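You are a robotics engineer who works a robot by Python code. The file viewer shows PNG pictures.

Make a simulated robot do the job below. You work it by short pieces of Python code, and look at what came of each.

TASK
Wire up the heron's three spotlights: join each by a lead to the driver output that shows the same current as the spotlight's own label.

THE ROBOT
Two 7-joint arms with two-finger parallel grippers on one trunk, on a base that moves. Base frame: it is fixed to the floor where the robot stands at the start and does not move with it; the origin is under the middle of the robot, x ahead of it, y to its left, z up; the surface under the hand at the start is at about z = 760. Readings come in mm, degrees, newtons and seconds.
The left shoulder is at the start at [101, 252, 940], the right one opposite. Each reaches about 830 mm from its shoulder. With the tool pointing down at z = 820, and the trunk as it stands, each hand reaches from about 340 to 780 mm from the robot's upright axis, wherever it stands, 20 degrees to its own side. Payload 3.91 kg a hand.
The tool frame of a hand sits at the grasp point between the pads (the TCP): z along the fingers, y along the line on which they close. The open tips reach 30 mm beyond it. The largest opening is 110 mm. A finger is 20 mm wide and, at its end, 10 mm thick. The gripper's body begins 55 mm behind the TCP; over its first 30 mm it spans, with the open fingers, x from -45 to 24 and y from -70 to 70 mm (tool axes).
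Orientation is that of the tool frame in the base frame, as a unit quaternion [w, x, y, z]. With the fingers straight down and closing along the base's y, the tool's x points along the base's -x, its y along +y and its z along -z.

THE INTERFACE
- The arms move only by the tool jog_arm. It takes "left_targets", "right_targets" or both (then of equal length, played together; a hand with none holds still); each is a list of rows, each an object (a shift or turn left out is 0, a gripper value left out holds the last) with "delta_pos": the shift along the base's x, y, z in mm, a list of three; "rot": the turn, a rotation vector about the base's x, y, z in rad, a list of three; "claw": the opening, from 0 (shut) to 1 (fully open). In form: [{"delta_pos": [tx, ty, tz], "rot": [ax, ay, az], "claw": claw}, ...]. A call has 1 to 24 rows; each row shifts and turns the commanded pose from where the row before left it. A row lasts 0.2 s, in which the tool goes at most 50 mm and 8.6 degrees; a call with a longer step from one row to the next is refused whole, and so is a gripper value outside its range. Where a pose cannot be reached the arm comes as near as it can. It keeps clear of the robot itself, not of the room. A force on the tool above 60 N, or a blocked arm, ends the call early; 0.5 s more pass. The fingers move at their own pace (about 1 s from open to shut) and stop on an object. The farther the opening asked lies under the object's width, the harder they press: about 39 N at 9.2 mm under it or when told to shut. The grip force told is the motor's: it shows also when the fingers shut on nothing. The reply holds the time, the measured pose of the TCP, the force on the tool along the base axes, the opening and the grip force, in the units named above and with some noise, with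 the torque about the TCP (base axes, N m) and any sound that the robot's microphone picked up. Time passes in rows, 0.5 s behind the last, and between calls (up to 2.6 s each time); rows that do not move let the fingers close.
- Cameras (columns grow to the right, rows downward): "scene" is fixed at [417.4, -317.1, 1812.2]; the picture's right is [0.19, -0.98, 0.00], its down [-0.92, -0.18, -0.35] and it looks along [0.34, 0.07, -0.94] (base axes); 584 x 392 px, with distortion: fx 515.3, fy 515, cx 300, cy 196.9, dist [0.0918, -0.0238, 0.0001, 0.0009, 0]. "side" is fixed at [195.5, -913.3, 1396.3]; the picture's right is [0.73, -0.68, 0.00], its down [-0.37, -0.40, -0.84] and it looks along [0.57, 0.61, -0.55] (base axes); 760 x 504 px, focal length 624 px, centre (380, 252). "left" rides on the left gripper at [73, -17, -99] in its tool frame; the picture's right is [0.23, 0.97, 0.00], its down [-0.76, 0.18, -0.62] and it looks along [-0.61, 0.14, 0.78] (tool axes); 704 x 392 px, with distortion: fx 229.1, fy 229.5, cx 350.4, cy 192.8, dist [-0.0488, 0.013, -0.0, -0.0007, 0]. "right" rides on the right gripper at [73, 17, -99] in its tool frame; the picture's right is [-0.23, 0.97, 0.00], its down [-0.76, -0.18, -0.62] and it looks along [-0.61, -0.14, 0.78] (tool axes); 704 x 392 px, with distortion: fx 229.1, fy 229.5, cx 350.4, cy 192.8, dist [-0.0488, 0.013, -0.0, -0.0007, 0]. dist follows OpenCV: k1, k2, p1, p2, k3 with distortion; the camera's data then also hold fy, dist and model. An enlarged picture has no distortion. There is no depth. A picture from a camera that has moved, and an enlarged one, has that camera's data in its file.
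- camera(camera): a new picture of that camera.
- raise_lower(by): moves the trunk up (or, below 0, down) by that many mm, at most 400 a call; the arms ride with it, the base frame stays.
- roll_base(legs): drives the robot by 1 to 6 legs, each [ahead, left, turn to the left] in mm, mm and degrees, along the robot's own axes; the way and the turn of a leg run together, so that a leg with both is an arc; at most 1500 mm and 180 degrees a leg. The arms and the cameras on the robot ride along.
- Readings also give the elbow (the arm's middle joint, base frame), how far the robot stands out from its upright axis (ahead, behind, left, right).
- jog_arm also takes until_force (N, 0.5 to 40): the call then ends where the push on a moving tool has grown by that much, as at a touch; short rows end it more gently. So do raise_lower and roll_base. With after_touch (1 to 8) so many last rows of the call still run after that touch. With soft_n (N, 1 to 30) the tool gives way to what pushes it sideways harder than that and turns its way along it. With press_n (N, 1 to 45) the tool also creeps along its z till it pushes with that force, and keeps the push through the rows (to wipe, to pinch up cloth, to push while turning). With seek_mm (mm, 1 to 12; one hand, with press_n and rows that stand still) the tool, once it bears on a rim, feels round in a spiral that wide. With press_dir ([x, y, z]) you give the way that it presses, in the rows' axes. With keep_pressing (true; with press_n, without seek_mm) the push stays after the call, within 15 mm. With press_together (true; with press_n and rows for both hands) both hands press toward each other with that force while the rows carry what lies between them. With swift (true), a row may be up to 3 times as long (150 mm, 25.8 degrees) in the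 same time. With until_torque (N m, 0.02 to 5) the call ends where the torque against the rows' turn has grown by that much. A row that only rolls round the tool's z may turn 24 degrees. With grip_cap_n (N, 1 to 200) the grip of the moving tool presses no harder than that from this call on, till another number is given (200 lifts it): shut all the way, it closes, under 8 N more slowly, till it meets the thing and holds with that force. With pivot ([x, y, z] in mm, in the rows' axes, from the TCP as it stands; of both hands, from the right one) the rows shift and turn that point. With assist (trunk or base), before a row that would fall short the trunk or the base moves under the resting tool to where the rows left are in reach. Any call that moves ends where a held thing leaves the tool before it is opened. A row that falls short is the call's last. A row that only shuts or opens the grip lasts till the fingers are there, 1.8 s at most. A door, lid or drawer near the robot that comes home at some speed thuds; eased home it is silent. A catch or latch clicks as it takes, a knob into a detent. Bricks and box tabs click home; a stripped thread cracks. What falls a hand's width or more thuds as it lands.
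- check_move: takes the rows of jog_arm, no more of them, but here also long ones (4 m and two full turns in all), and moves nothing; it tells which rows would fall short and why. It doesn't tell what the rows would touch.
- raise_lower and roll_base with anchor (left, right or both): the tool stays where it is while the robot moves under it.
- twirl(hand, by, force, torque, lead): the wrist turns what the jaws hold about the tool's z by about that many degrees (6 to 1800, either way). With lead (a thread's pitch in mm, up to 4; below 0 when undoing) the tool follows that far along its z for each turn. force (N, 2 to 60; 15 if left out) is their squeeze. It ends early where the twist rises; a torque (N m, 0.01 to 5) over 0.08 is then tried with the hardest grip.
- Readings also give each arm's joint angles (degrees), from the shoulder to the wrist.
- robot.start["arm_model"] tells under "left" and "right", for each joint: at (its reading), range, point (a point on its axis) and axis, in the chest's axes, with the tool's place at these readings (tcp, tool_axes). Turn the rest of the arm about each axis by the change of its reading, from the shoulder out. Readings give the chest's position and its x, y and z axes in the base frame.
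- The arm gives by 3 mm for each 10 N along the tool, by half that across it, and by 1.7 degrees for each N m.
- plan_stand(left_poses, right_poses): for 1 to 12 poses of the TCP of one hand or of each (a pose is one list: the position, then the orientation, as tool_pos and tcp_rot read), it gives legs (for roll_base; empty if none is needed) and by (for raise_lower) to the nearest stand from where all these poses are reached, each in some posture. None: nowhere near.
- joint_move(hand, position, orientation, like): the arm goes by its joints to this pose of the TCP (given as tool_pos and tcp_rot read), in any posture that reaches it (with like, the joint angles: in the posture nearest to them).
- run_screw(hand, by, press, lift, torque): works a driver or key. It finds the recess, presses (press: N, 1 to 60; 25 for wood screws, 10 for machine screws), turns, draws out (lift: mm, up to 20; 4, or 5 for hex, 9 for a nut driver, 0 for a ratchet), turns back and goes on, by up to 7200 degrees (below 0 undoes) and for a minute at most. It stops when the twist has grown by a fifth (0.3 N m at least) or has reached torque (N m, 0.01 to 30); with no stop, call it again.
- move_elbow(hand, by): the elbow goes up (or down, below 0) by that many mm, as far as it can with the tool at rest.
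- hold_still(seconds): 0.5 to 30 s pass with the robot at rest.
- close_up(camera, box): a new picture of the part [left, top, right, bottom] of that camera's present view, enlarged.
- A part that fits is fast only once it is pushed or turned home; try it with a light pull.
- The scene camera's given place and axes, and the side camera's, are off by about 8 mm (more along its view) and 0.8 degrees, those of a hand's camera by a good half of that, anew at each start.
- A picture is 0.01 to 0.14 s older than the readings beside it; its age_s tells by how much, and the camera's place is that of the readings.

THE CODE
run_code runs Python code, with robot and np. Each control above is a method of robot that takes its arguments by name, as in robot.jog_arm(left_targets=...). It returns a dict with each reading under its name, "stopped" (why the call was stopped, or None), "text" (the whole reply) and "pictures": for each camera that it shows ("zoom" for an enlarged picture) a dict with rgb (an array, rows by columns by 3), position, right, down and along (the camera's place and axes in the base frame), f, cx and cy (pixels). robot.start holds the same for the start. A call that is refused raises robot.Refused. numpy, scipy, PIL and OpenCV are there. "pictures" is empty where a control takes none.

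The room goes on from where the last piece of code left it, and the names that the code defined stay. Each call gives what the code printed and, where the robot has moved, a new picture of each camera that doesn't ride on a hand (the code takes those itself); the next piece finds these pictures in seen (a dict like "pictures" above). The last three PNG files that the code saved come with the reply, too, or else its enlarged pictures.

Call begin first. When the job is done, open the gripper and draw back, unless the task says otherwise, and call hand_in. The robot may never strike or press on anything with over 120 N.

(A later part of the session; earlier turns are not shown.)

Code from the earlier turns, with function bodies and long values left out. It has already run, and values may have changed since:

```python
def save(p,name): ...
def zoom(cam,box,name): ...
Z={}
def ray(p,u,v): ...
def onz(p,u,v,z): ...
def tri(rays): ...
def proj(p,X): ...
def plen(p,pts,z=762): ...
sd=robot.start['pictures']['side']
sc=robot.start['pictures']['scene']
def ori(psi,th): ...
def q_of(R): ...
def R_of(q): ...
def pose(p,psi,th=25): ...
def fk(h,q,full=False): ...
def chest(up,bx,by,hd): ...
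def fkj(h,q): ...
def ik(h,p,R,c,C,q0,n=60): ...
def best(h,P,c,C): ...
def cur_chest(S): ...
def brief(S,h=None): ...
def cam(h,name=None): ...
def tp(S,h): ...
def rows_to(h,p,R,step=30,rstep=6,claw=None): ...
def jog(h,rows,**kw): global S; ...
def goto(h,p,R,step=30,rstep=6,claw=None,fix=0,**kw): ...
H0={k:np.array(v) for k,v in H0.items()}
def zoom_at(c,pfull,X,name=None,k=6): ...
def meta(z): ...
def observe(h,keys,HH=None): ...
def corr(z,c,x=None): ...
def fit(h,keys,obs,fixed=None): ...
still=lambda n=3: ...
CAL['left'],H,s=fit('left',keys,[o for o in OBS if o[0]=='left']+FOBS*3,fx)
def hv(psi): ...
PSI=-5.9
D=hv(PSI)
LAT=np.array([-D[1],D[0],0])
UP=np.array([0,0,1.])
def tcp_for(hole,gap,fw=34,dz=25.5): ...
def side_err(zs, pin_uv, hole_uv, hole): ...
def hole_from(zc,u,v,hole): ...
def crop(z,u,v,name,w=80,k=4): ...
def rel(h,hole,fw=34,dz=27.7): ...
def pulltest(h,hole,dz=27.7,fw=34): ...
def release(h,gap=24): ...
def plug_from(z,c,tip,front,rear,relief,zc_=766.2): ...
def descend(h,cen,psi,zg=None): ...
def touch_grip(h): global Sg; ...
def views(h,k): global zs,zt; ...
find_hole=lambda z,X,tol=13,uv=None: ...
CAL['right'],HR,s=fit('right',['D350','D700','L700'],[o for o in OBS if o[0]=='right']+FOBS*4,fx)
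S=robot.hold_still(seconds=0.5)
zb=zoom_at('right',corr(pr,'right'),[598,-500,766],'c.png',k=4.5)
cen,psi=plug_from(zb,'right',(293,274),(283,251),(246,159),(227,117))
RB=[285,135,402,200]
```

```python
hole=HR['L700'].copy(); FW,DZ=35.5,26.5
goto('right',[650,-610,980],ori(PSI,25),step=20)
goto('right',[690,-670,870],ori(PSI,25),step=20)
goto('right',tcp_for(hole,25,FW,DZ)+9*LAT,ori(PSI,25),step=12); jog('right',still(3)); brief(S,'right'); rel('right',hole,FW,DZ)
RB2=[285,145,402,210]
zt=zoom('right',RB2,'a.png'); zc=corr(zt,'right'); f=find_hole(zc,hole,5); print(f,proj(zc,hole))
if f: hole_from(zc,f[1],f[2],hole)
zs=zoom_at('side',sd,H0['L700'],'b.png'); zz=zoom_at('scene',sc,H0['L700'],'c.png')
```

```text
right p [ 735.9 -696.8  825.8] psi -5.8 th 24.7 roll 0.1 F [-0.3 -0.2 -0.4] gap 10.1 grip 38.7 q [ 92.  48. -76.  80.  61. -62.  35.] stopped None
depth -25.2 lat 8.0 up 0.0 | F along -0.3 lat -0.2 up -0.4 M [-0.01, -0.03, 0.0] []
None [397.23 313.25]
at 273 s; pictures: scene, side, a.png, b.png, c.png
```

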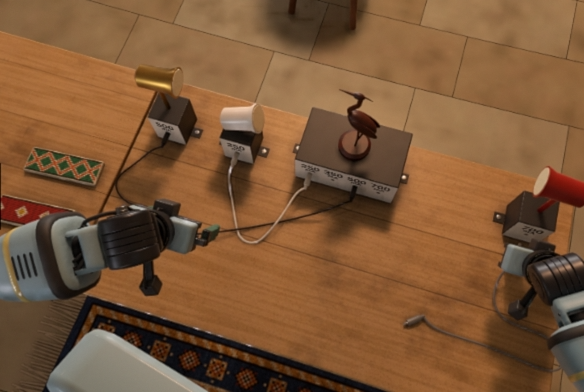

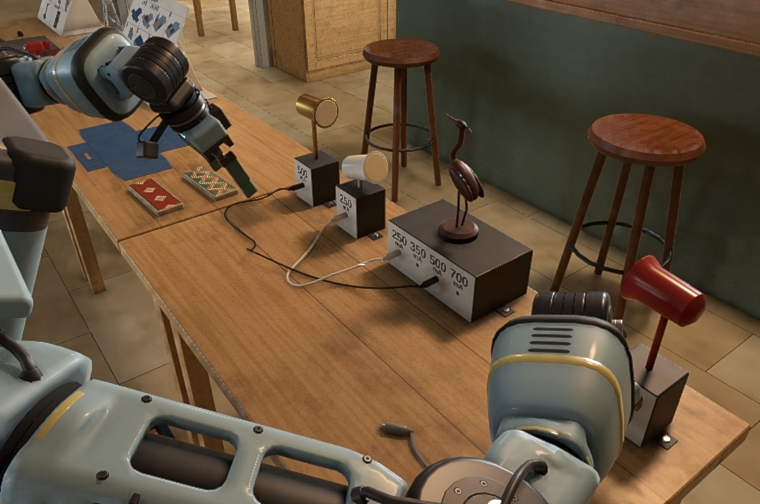

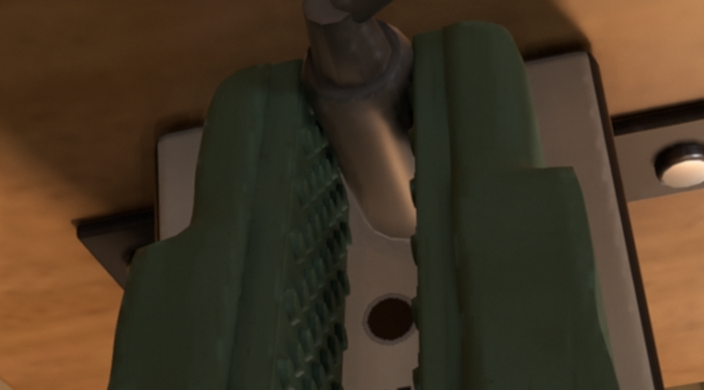

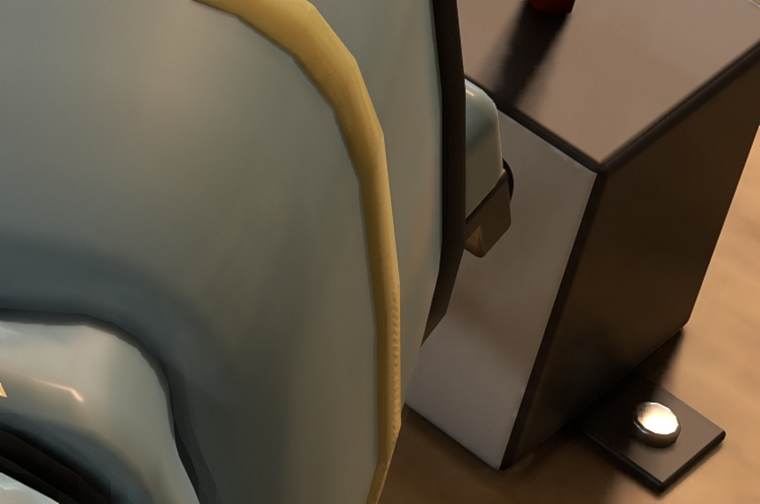

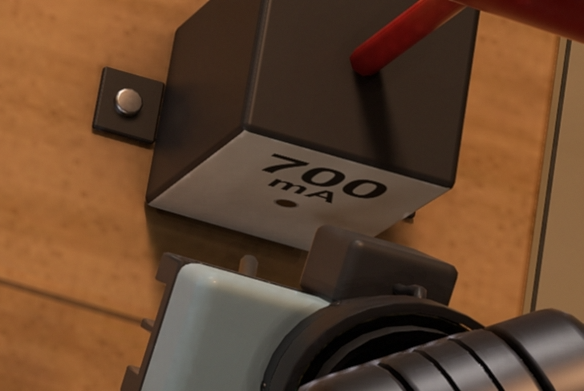

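```python
Xh=hole_from(zc,391,318,hole)
print('red face',tri([ray(Z['s3'],400,103),ray(sd,638,278)]),'back',tri([ray(Z['s3'],545,150),ray(sd,697,308)]))
print('socket in that frame',H0['L700'])
# scene view: pin against hole, supposing equal height
o,d=ray(zz,286,203); Ah=o+d*(799.5-o[2])/d[2]; o,d=ray(zz,249,257); Ap=o+d*(799.5-o[2])/d[2]
print('scene: pin-hole along %.1f lat %.1f ; per mm the pin is higher: along %+.2f lat %+.2f'%((Ap-Ah)@D,(Ap-Ah)@LAT,d@D/d[2],d@LAT/d[2]))
p,R=tp(S,'right'); print(proj(zc,p-2*D-DZ*UP),proj(zc,p+26*D-DZ*UP),proj(zc,p+FW*D-DZ*UP))
c,C=cur_chest(S); print([C@x+c for x in fkj('right',np.array(S['right_joint angles']))[3][4:]])
zz2=zoom('scene',[474,160,584,330],'a.png'); zs=zoom('side',[480,240,720,460],'b.png')
```

```text
hole seen at [ 795.34 -711.93  799.81] lat -1.0 up 0.5
red face (array([ 842.1 , -671.97,  954.46]), [3.6359404655771854, 3.6359404655769745]) back (array([ 827.27, -748.21,  959.79]), [4.661833247788817, 4.661833247789128])
socket in that frame [ 801.2 -713.5  789.3]
scene: pin-hole along -22.4 lat 9.2 ; per mm the pin is higher: along -0.39 lat +0.34
[348.86  42.71] [404.06 181.25] [419.14 219.09]
[array([ 469.12, -776.29, 1023.98]), array([ 656.68, -688.07,  997.61]), array([ 679.51, -690.37,  947.67])]
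at 273 s; pictures: a.png, b.png
```

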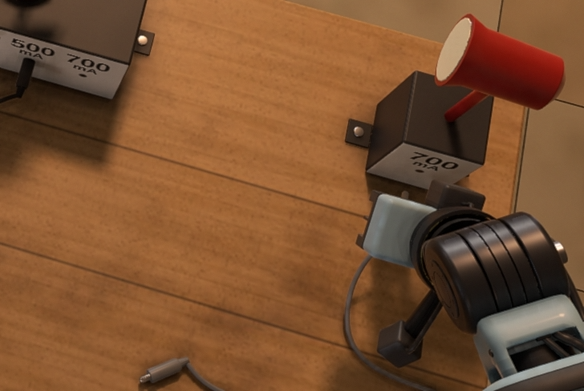

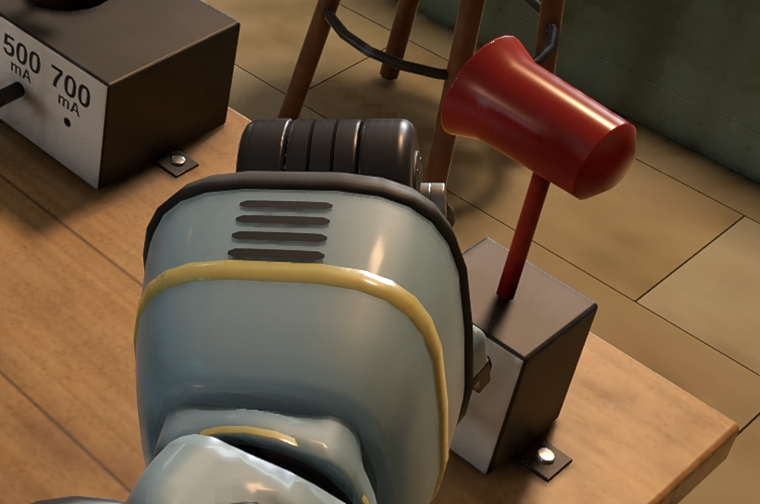

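```python
hole=Xh.copy()
jog('right',[{'delta_pos':((-9.1*LAT+0.7*UP+17*D)/4).tolist()}]*4+still(3)); rel('right',hole,FW,DZ)
def viewsR(k):
    global zt,zz,zc
    zt=zoom('right',RB2,'a.png'); zc=corr(zt,'right'); zz=zoom_at('scene',sc,H0[k],'c.png')
viewsR('L700')
```

```text
depth -8.1 lat 2.0 up 0.2 | F along 1.0 lat 0.2 up 0.2 M [-0.02, 0.01, 0.02] []
at 275 s; pictures: scene, side, a.png, c.png
```

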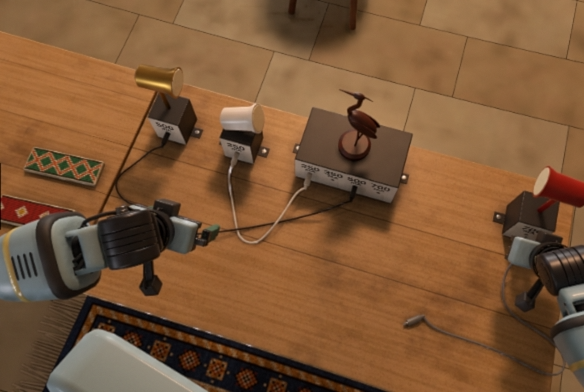

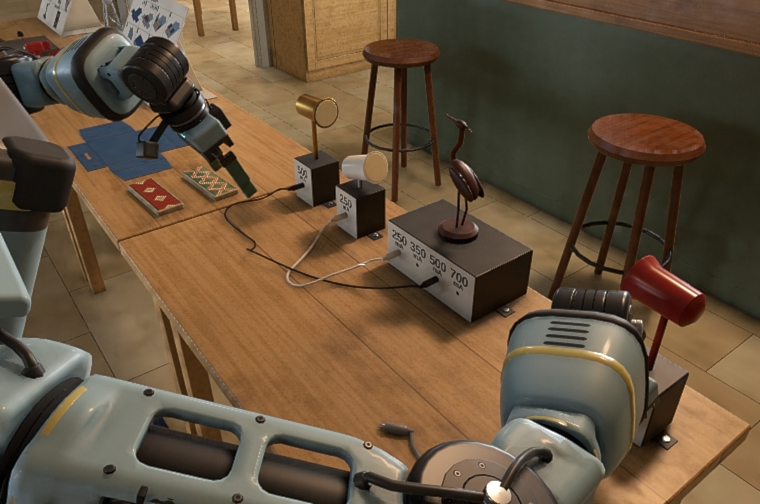

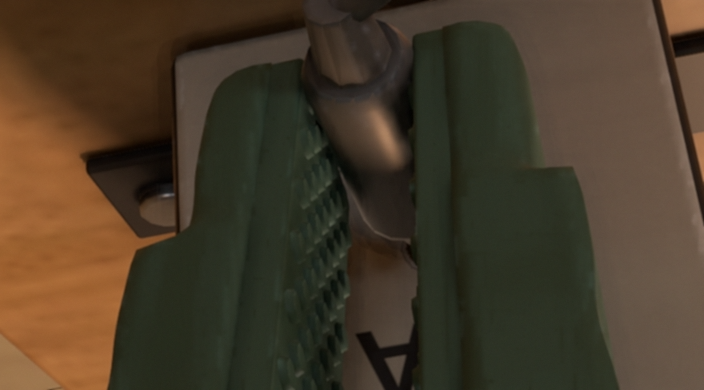

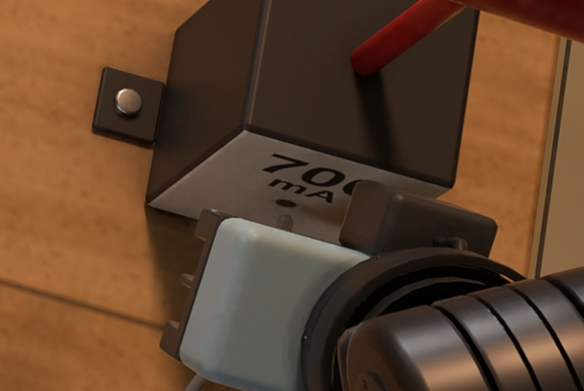

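```python
Xc=hole_from(zc,176,55,hole)
print('hole by camera pose',proj(zc,hole))
o,d=ray(zz,286,203); Ah=o+d*(799.5-o[2])/d[2]; o,d=ray(zz,286,215); Ap=o+d*(799.5-o[2])/d[2]
print('scene: pin-hole along %.1f lat %.1f'%((Ap-Ah)@D,(Ap-Ah)@LAT))
jog('right',[{'delta_pos':(0.9*LAT-0.3*UP).tolist()}]+still(3)); rel('right',hole,FW,DZ)
jog('right',[{'delta_pos':(1.0*D).tolist()}]*20,until_force=5); rel('right',hole,FW,DZ)
viewsR('L700')
```

```text
hole seen at [ 791.99 -744.37  759.73] lat -32.6 up -40.1
hole by camera pose [426.88 257.06]
scene: pin-hole along -4.2 lat -0.6
depth -7.5 lat 2.3 up -0.2 | F along 0.2 lat -0.4 up 0.0 M [0.03, 0.02, 0.02] []
STOPPED: stopped in row 11 (right hand): the force on the tool changed by as much as was asked; the commanded pose now lies on the row's line, as far along as the tool got
depth -0.1 lat 2.3 up -0.0 | F along -1.3 lat -1.0 up -0.4 M [-0.02, 0.08, -0.06] []
at 278 s; pictures: scene, side, a.png, c.png
```

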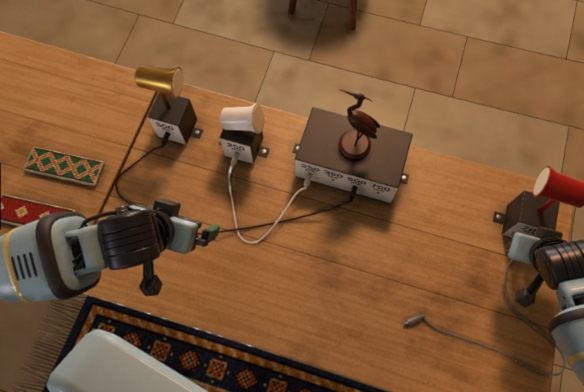

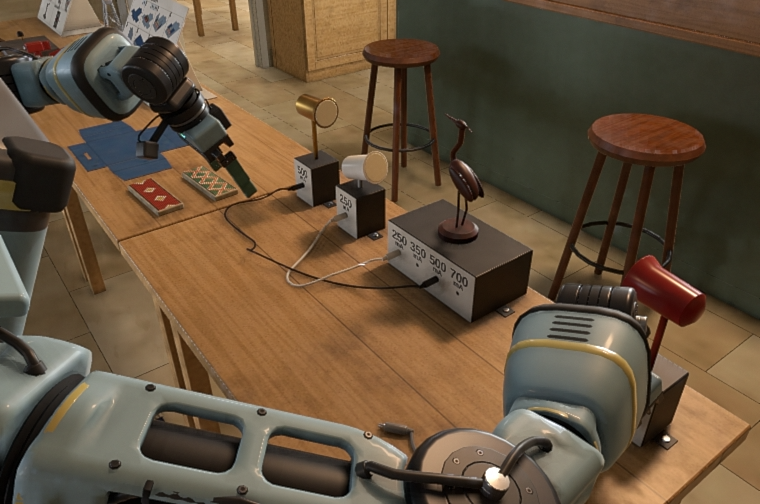

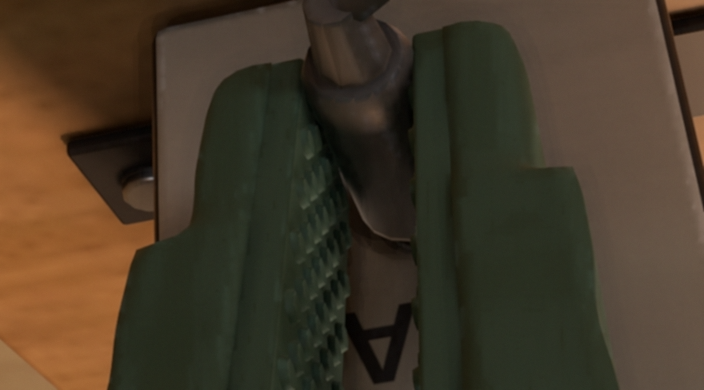

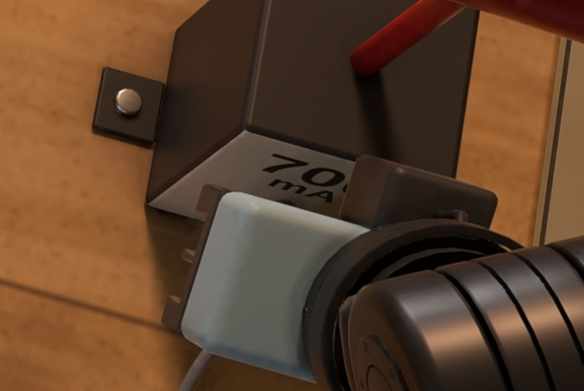

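```python
jog('right',[{'delta_pos':(0.3*UP).tolist()}]+still(2))
jog('right',[{'delta_pos':(1.0*D).tolist()}]*18,until_force=15); rel('right',hole,FW,DZ)
snap='snap' in S['text']
if snap: pulltest('right',hole,DZ,FW)
viewsR('L700')
```

```text
depth 12.5 lat 2.8 up -0.6 | F along -12.6 lat -0.5 up -2.6 M [-0.02, 0.33, -0.12] ['heard: snap']
depth 12.5 lat 2.8 up -0.6 | F along -11.9 lat -0.4 up -2.0 M [0.01, 0.31, -0.03] []
depth 12.5 lat 2.8 up -0.6 | F along -11.5 lat -2.5 up -1.4 M [-0.02, 0.29, -0.09] []
depth 12.4 lat 2.8 up -0.6 | F along -7.9 lat -2.6 up -2.0 M [0.0, 0.26, -0.05] []
depth 12.4 lat 2.8 up -0.6 | F along -8.8 lat -1.1 up -1.9 M [-0.01, 0.27, -0.09] []
depth 12.4 lat 2.8 up -0.7 | F along -6.9 lat -1.3 up -2.9 M [0.0, 0.24, -0.07] []
depth 12.4 lat 2.8 up -0.7 | F along -6.1 lat -2.3 up -1.9 M [-0.03, 0.22, -0.07] []
depth 12.3 lat 2.8 up -0.8 | F along -3.4 lat -2.9 up -3.1 M [-0.02, 0.2, -0.06] []
depth 12.3 lat 2.8 up -0.8 | F along -2.2 lat -1.3 up -4.0 M [-0.04, 0.15, -0.07] []
depth 12.4 lat 2.7 up -0.8 | F along -4.8 lat -1.0 up -2.9 M [-0.03, 0.2, -0.09] []
at 291 s; pictures: scene, side, a.png, c.png
```

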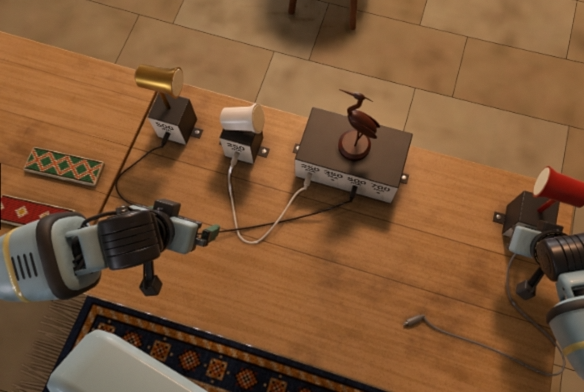

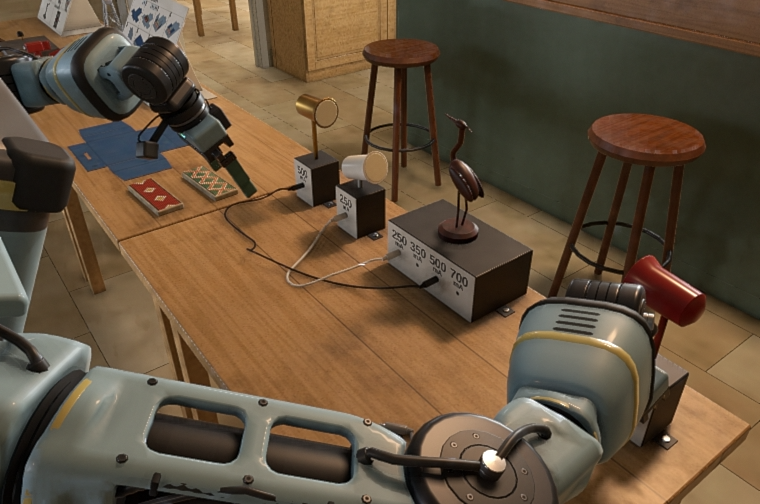

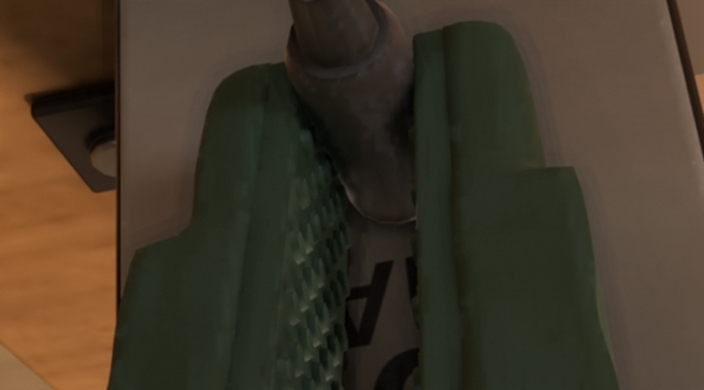

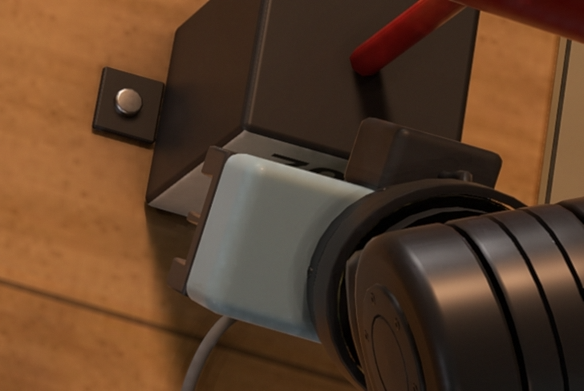

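```python
jog('right',[{'delta_pos':(-2.0*D-0.5*UP).tolist()}]+still(3)); rel('right',hole,FW,DZ)
for i in range(8):
    jog('right',[{'delta_pos':(-0.6*D).tolist()}]+still(3)); rel('right',hole,FW,DZ)
    if np.array(S['right_force'])@D>2.8: break
zt=zoom('right',RB2,'b.png')
for i in range(6):
    jog('right',[{'delta_pos':(0.8*D).tolist()}]+still(3)); rel('right',hole,FW,DZ)
    if np.array(S['right_force'])@D<-1: break
viewsR('L700')
```

```text
depth 12.3 lat 2.8 up -0.9 | F along -0.5 lat -1.9 up -2.7 M [-0.07, 0.11, -0.07] []
depth 12.2 lat 2.7 up -0.9 | F along 0.4 lat -2.8 up -2.4 M [-0.04, 0.09, -0.07] []
depth 12.2 lat 2.7 up -1.0 | F along 3.0 lat -2.3 up -3.3 M [-0.09, 0.02, -0.1] []
depth 12.2 lat 2.6 up -1.0 | F along 2.9 lat -2.8 up -3.7 M [-0.08, 0.04, -0.08] []
depth 12.2 lat 2.7 up -0.9 | F along -0.2 lat -3.3 up -2.9 M [-0.06, 0.07, -0.09] []
depth 12.3 lat 2.8 up -0.9 | F along -1.7 lat -2.2 up -2.4 M [-0.03, 0.1, -0.08] []
at 296 s; pictures: scene, side, b.png, a.png, c.png
```

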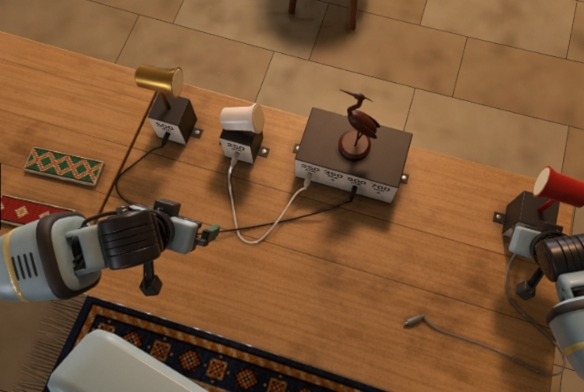

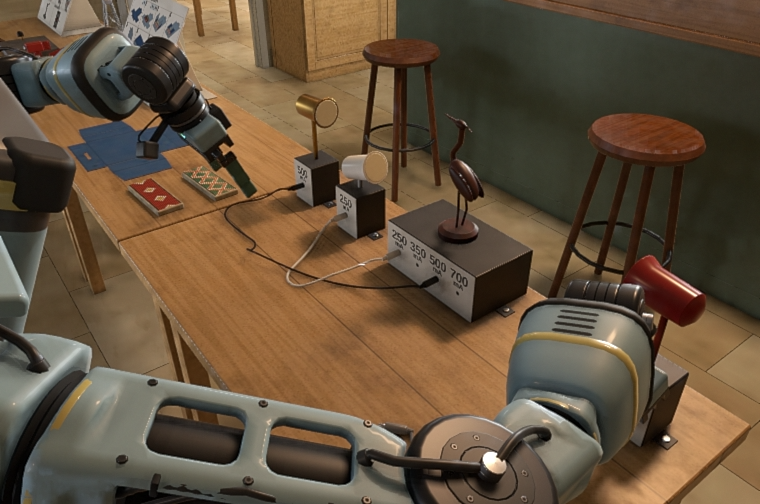

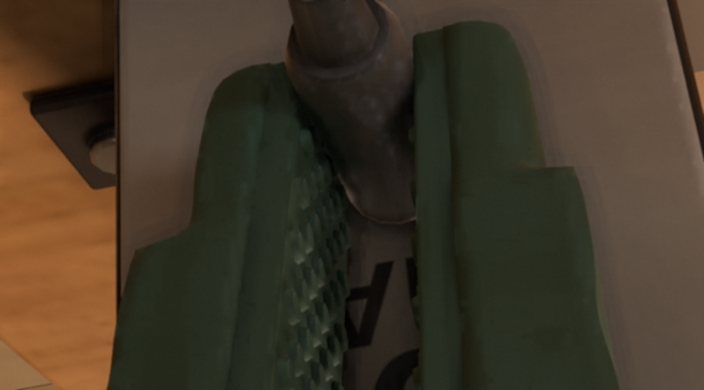

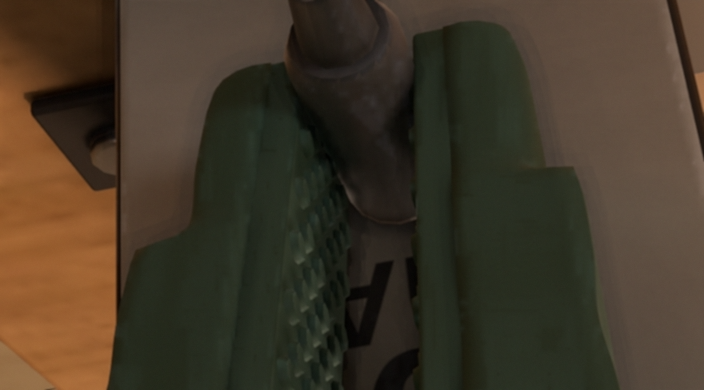

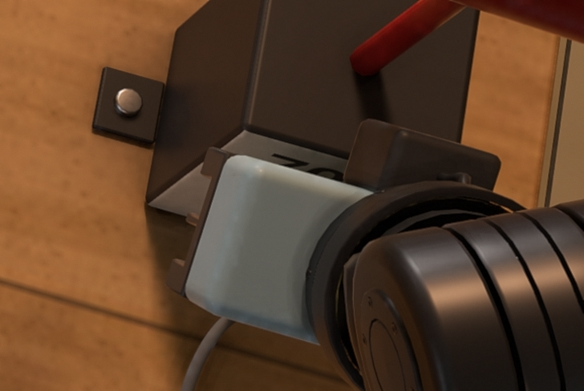

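```python
jog('right',[{'delta_pos':(-1.0*D-0.6*UP-0.6*LAT).tolist()}]+still(2))
release('right')
goto('right',[660,-600,910],ori(50,25),claw=28/110)
goto('right',[598,-545,850],ori(122,25)); S=robot.hold_still(seconds=0.5); brief(S,'right')
zs=zoom_at('side',sd,H0['L700']+[-15,0,0],'b.png')
pr=cam('right','a.png'); zb=zoom_at('right',corr(pr,'right'),[582,-516,766],'c.png',k=4.5)
```

```text
right p [ 772.8 -705.7  827.4] psi -6.0 th 24.5 roll -0.1 F [-0.6 -1.4  0.1] gap 24.2 grip 0.2 q [ 94.  42. -75.  67.  63. -61.  28.] stopped None
right p [ 716.  -701.2  884.6] psi -6.0 th 24.6 roll -0.1 F [-0.2  0.  -0.2] gap 24.2 grip 0.1 q [ 95.  53. -72.  89.  63. -70.  36.] stopped None
right p [ 598.2 -546.2  850.3] psi 121.7 th 25.0 roll -0.2 F [-0.1 -0.2  0.5] gap 28.2 grip 0.1 q [ 94.  45. -77.  91.  99. -84. -85.] stopped None
at 305 s; pictures: scene, side, b.png, a.png, c.png
```

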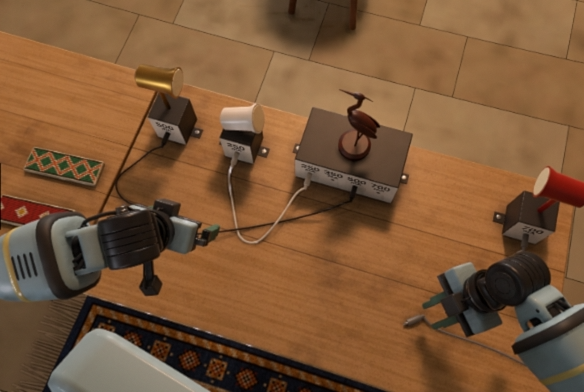

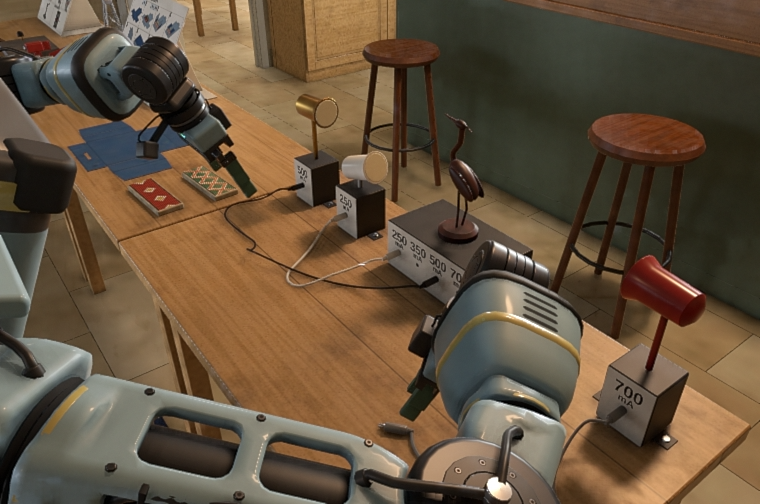

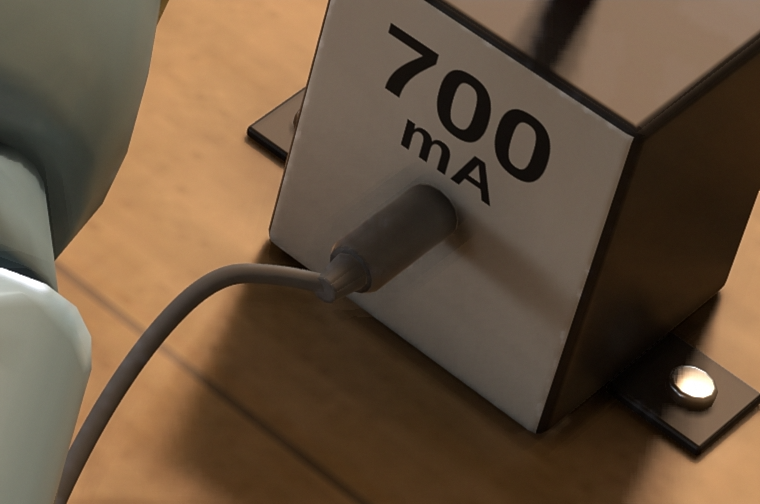

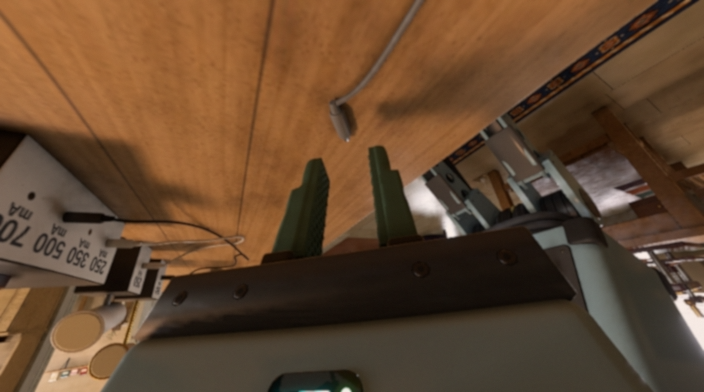

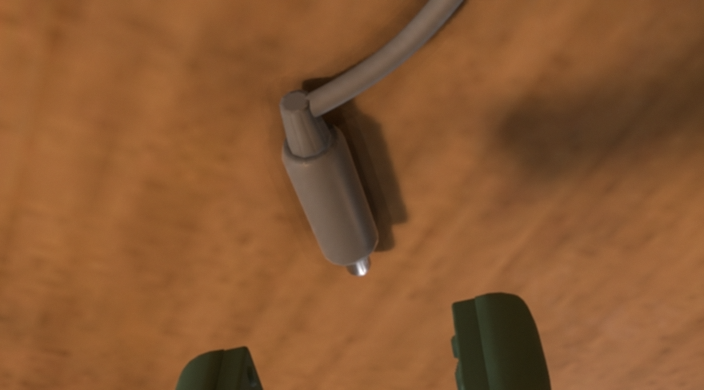

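```python
cen,psi=plug_from(zb,'right',(359,267),(349,243),(312,146),(294,101))
cen=cen-1.5*hv(psi)
descend('right',cen,psi,zg=794)
jog('right',[{'delta_pos':[0,0,-0.5]}]*16,until_force=2.5); brief(S,'right')
jog('right',[{'delta_pos':[0,0,0.6],'claw':18/110}]+still(2)); brief(S,'right')
zt=zoom('right',RB,'a.png')
```

```text
psi 123.1 centre [ 585.81 -515.27  766.2 ] s [ 34.81  26.95   0.   -10.53] off [ 0.05 -0.08  0.05 -0.03]
right p [ 594.9 -529.6  809.6] psi 123.0 th 25.0 roll -0.1 F [-0.8  0.7  0. ] gap 28.2 grip 0.0 q [ 90.  42. -78.  89.  96. -81. -87.] stopped None
right p [ 594.4 -526.9  793.2] psi 123.3 th 25.1 roll 0.2 F [-1.  -0.5  0.1] gap 28.2 grip 0.1 q [ 89.  42. -78.  88.  95. -80. -88.] stopped None
target [ 593.57 -527.17  794.  ]
STOPPED: stopped in row 6 (right hand): the force on the tool changed by as much as was asked; the commanded pose now lies on the row's line, as far along as the tool got
right p [ 594.3 -526.4  791.2] psi 123.3 th 25.1 roll 0.2 F [ 0.1 -0.3  0.6] gap 28.3 grip 0.7 q [ 89.  42. -78.  87.  95. -80. -88.] stopped stopped in row 6 (right hand): the force on the tool changed by as much as was asked; the commanded pose now lies on the row's line, as far along as the tool got
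right p [ 594.2 -526.4  791.2] psi 123.3 th 25.1 roll 0.2 F [0.2 0.7 0.4] gap 18.0 grip 0.0 q [ 89.  42. -78.  87.  95. -80. -88.] stopped None
at 311 s; pictures: scene, side, a.png
```

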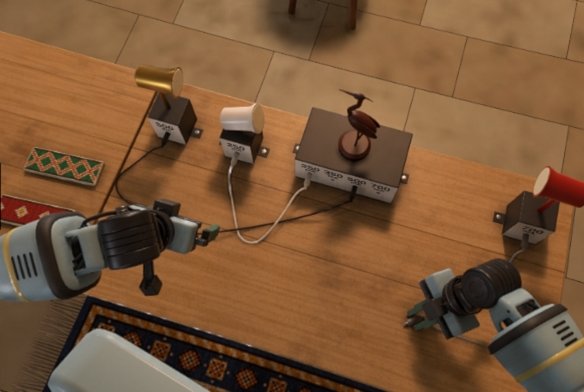

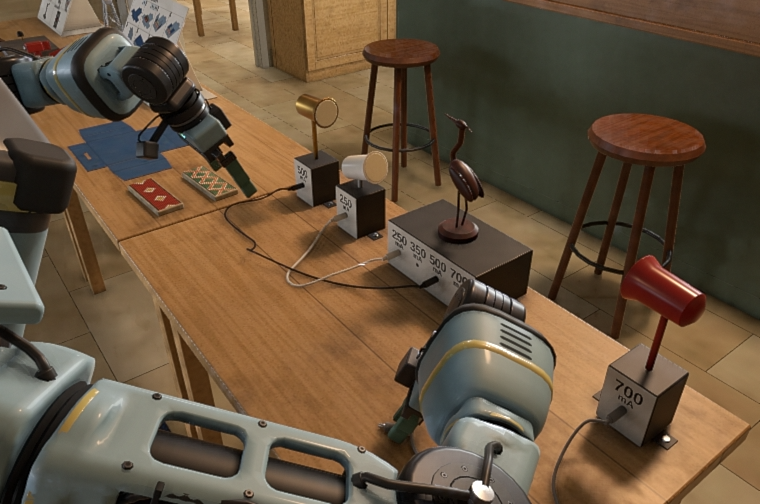

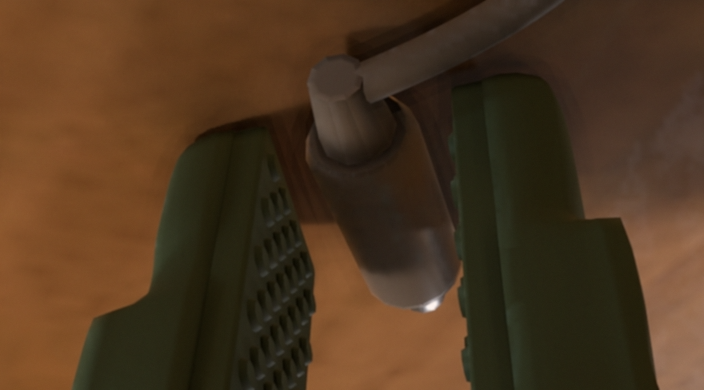

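```python
jog('right',[{'claw':0.0}]+still(3)); brief(S,'right')
jog('right',[{'delta_pos':[0,0,10]}]*4+still(1))
hole=HR['D700'].copy(); hole[2]=800; FW,DZ=36,25.3
goto('right',[630,-500,890],ori(70,25),step=15)
goto('right',[690,-440,870],ori(PSI,25),step=15); brief(S,'right')
goto('right',tcp_for(hole,25,FW,DZ)+8*LAT,ori(PSI,25),step=10,until_force=5); jog('right',still(3)); brief(S,'right'); rel('right',hole,FW,DZ)
viewsR('D700'); print(proj(zc,hole)); zs=zoom_at('side',sd,H0['D700'],'b.png')
```

```text
right p [ 594.3 -526.4  791.1] psi 123.3 th 25.1 roll 0.2 F [ 0.1 -0.2  1.1] gap 9.9 grip 38.8 q [ 89.  42. -78.  87.  95. -80. -88.] stopped None
right p [ 687.8 -440.4  869.9] psi -6.1 th 25.2 roll 0.1 F [ 0.1 -1.1 -0.4] gap 10.4 grip 38.7 q [ 92.  26. -75.  99.  46. -87.  68.] stopped None
right p [ 766.2 -393.1  824.2] psi -5.9 th 25.0 roll 0.0 F [-0.1 -0.2  1.2] gap 10.4 grip 38.9 q [ 93.  10. -77.  69.  44. -76.  59.] stopped None
depth -25.3 lat 7.1 up -1.1 | F along -0.1 lat -0.2 up 1.2 M [-0.01, -0.02, -0.02] []
[399.16 329.39]
at 324 s; pictures: scene, side, a.png, c.png, b.png
```

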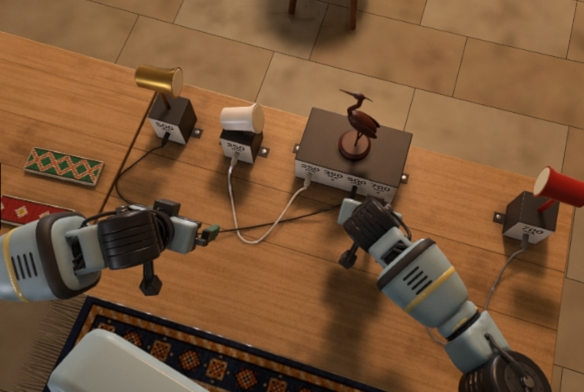

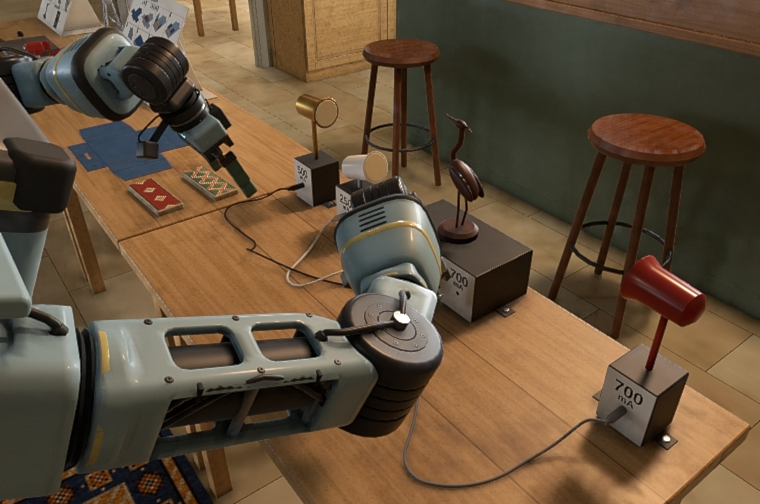

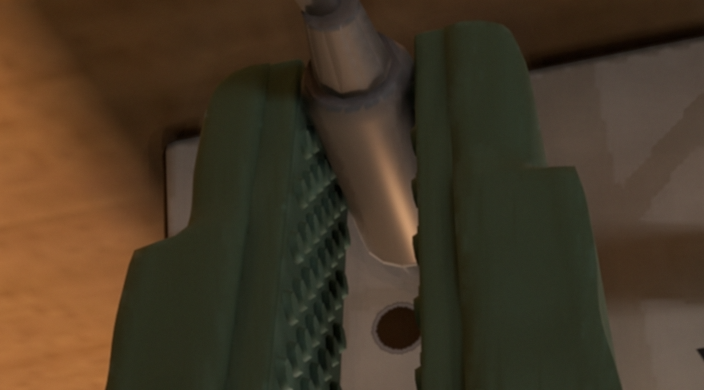

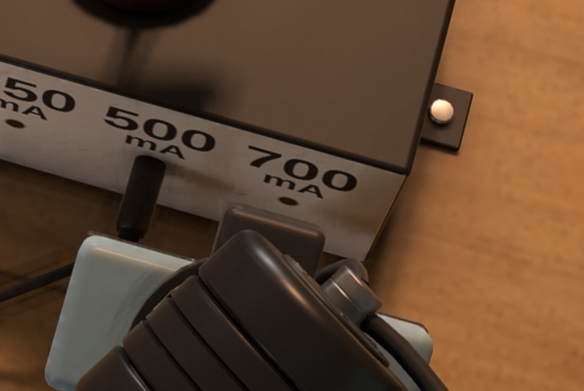

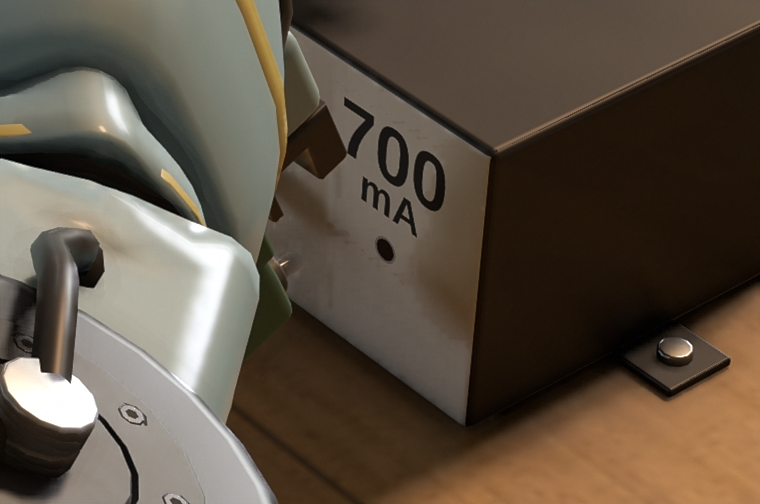

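```python
goto('left',[690,-170,920],ori(-50,25),step=20)
goto('left',[715,-240,865],ori(-78,25),step=15,until_force=5); S=robot.hold_still(seconds=0.5); brief(S)
pl=cam('left','a.png'); pR=tp(S,'right')[0]
zl=zoom_at('left',corr(pl,'left'),pR+30*D-25*UP,'b.png')
```

```text
left p [ 713.4 -239.5  864. ] psi -78.2 th 25.1 roll -0.3 F [-0.7 -0.5  0.3] gap 110.1 grip 0.1 q [ 92.  32. -70.  88.  78. -72. -22.] stopped None
right p [ 766.2 -393.1  824.2] psi -5.9 th 25.0 roll 0.0 F [-0.1  0.1 -0.3] gap 10.4 grip 39.3 q [ 93.  10. -77.  69.  44. -76.  59.] stopped None
at 330 s; pictures: scene, side, a.png, b.png
```

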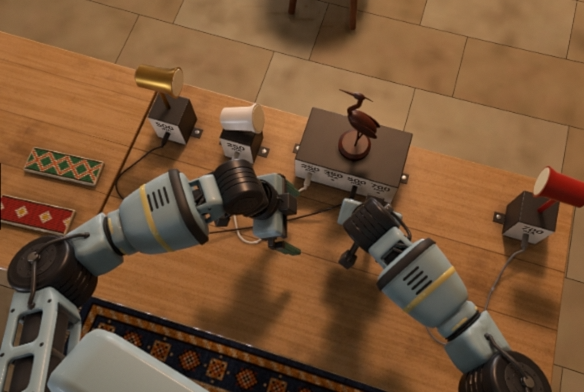

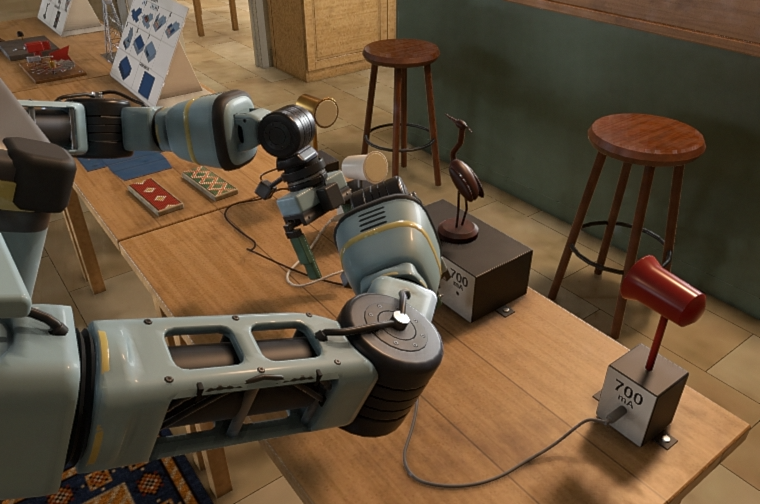

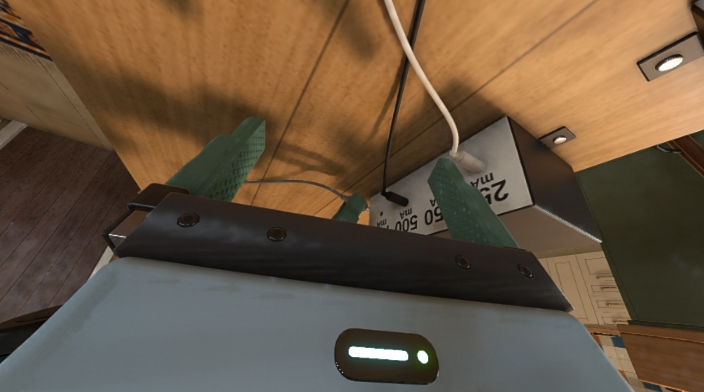

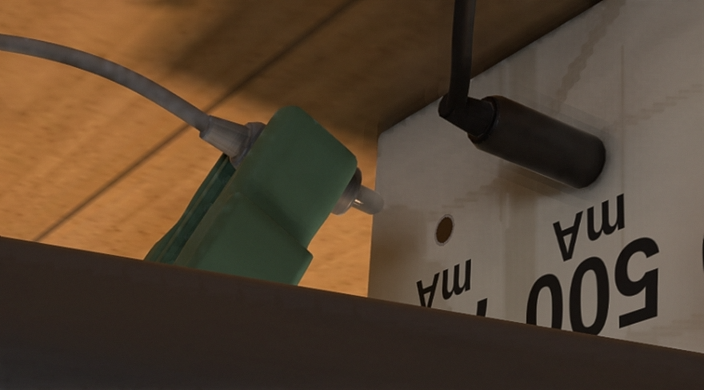

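```python
zlc=corr(zl,'left')
def onlat(z,u,v,P0):
    o,d=ray(z,u,v); return o+d*((P0-o)@LAT)/(d@LAT)
def pitch(a,b): e=b-a; return np.degrees(np.arctan2(e[2],e@D)),np.linalg.norm(e)
Xh_l=hole_from(zlc,444,229,H['D700'])
pR=tp(S,'right')[0]; Pl=Xh_l+LAT*((pR-hole)@LAT)
a=onlat(zlc,206,126,Pl); b=onlat(zlc,372,203,Pl); print('grey',pitch(a,b),a,b,'tip-hole along %.1f up %.1f'%((b-Xh_l)@D,(b-Xh_l)[2]))
a=onlat(zlc,446,107,H['D500']); b=onlat(zlc,592,159,H['D500']); print('black',pitch(a,b),a,b)
print(hole_from(zc,398,327,hole))
```

```text
hole seen at [ 826.26 -406.89  796.35] lat -2.4 up -0.1
grey (np.float64(6.7870820159652645), np.float64(43.65190649512182)) [ 758.82 -392.76  794.29] [ 801.94 -397.22  799.45] tip-hole along -25.2 up 3.1
black (np.float64(-0.837310992324138), np.float64(37.53245855174757)) [ 794.19 -351.45  797.15] [ 831.52 -355.31  796.61]
hole seen at [ 826.48 -406.6   799.6 ] lat -0.1 up -0.4
[ 826.48 -406.6   799.6 ]
at 330 s; pictures: none, as the robot has not moved
```

```python
piv=(36*D-22*UP).tolist()
jog('right',[{'delta_pos':((-7.1*LAT-3.0*UP+12*D)/5).tolist(),'rot':(LAT*np.radians(7)/5).tolist()}]*5+still(3),pivot=piv); brief(S,'right')
def viewsL():
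    global zl,zlc,zt,zc,zs
    zl=zoom_at('left',corr(pl,'left'),H['D700']-20*D,'b.png'); zlc=corr(zl,'left')
    zt=zoom('right',RB2,'a.png'); zc=corr(zt,'right'); zs=zoom_at('side',sd,H0['D700']); u,v=proj(zs,H0['D700']); crop(zs,u-20,v+4,'c.png')
viewsL()
```

```text
right p [ 781.5 -401.1  825.3] psi -5.8 th 17.9 roll -0.0 F [-0.5 -0.6 -0.6] gap 10.4 grip 39.1 q [ 95.   6. -74.  58.  52. -77.  50.] stopped None
crop origin 279 200 x 4
at 332 s; pictures: scene, side, b.png, a.png, c.png
```

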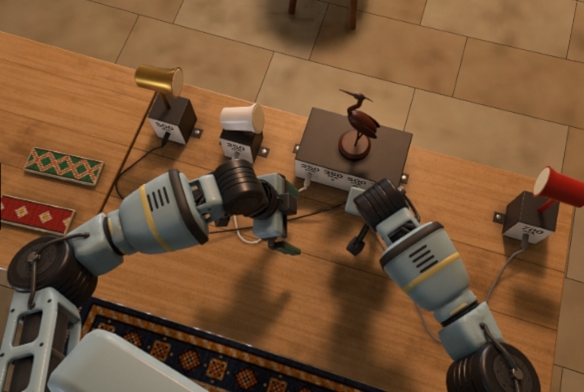

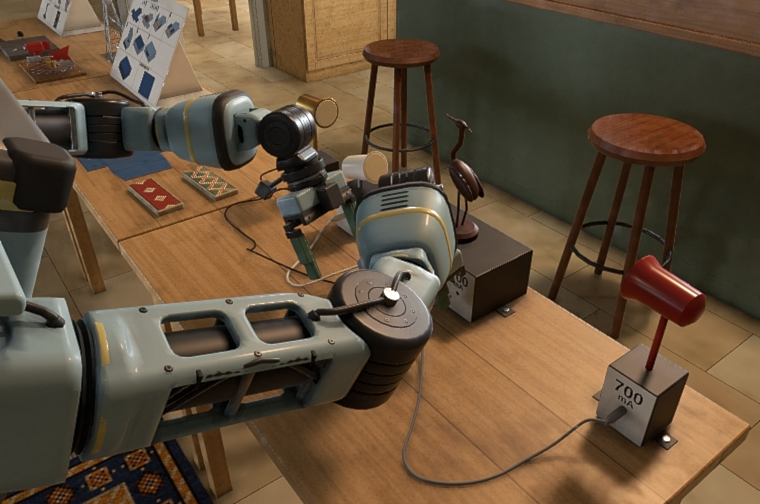

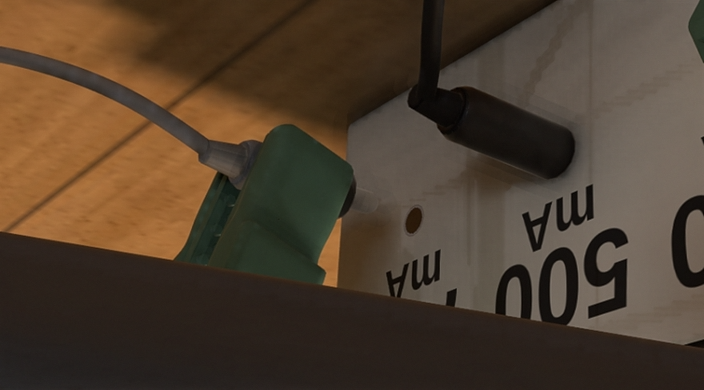

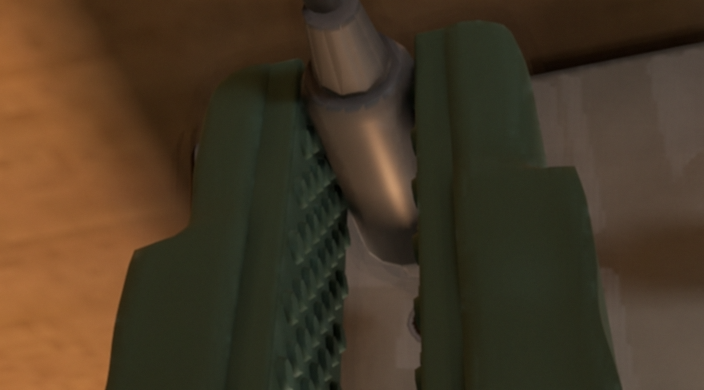

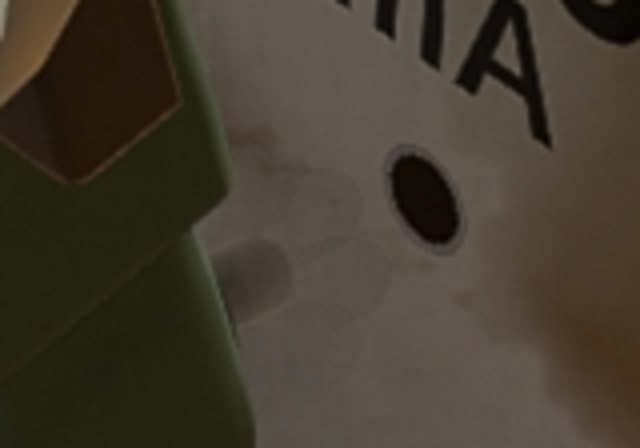

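```python
def reltri(items,X):
    rs=[]
    for z,pin,hl in items:
        o,d=ray(z,*hl); sh=X-(o+d*((X-o)@d)); o2,d2=ray(z,*pin); rs.append((o2+sh,d2))
    P,r=tri(rs); e=P-X; print('pin-hole along %.1f lat %.1f up %.1f'%(e@D,e@LAT,e[2]),r); return e
e=reltri([(zlc,(370,204),(413,220)),(zs,(342.25,269.5),(385.25,250))],hole)
a=onlat(zlc,204,152,Xh_l); b=onlat(zlc,370,204,Xh_l); print('grey',pitch(a,b))
```

```text
pin-hole along -13.8 lat 1.3 up -0.3 [0.659906066523043, 0.6599060665228427]
grey (np.float64(-0.7954115559967007), np.float64(44.768521892502754))
at 332 s; pictures: none, as the robot has not moved
```

```python
FW,DZ=33.5,26
jog('right',[{'delta_pos':((-0.9*LAT+0.3*UP+6*D)/2).tolist()}]*2+still(3)); rel('right',hole,FW,DZ)
jog('right',[{'delta_pos':(1.0*D).tolist()}]*16,until_force=5); rel('right',hole,FW,DZ)
viewsL()
```

```text
depth -6.5 lat -0.4 up 0.5 | F along -0.1 lat -0.8 up 0.7 M [0.0, -0.02, 0.0] []
STOPPED: stopped in row 13 (right hand): the force on the tool changed by as much as was asked; the commanded pose now lies on the row's line, as far along as the tool got
depth 2.9 lat -1.3 up -1.6 | F along 0.1 lat -0.9 up -0.9 M [-0.01, 0.01, 0.03] []
crop origin 279 200 x 4
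at 336 s; pictures: scene, side, b.png, a.png, c.png
```

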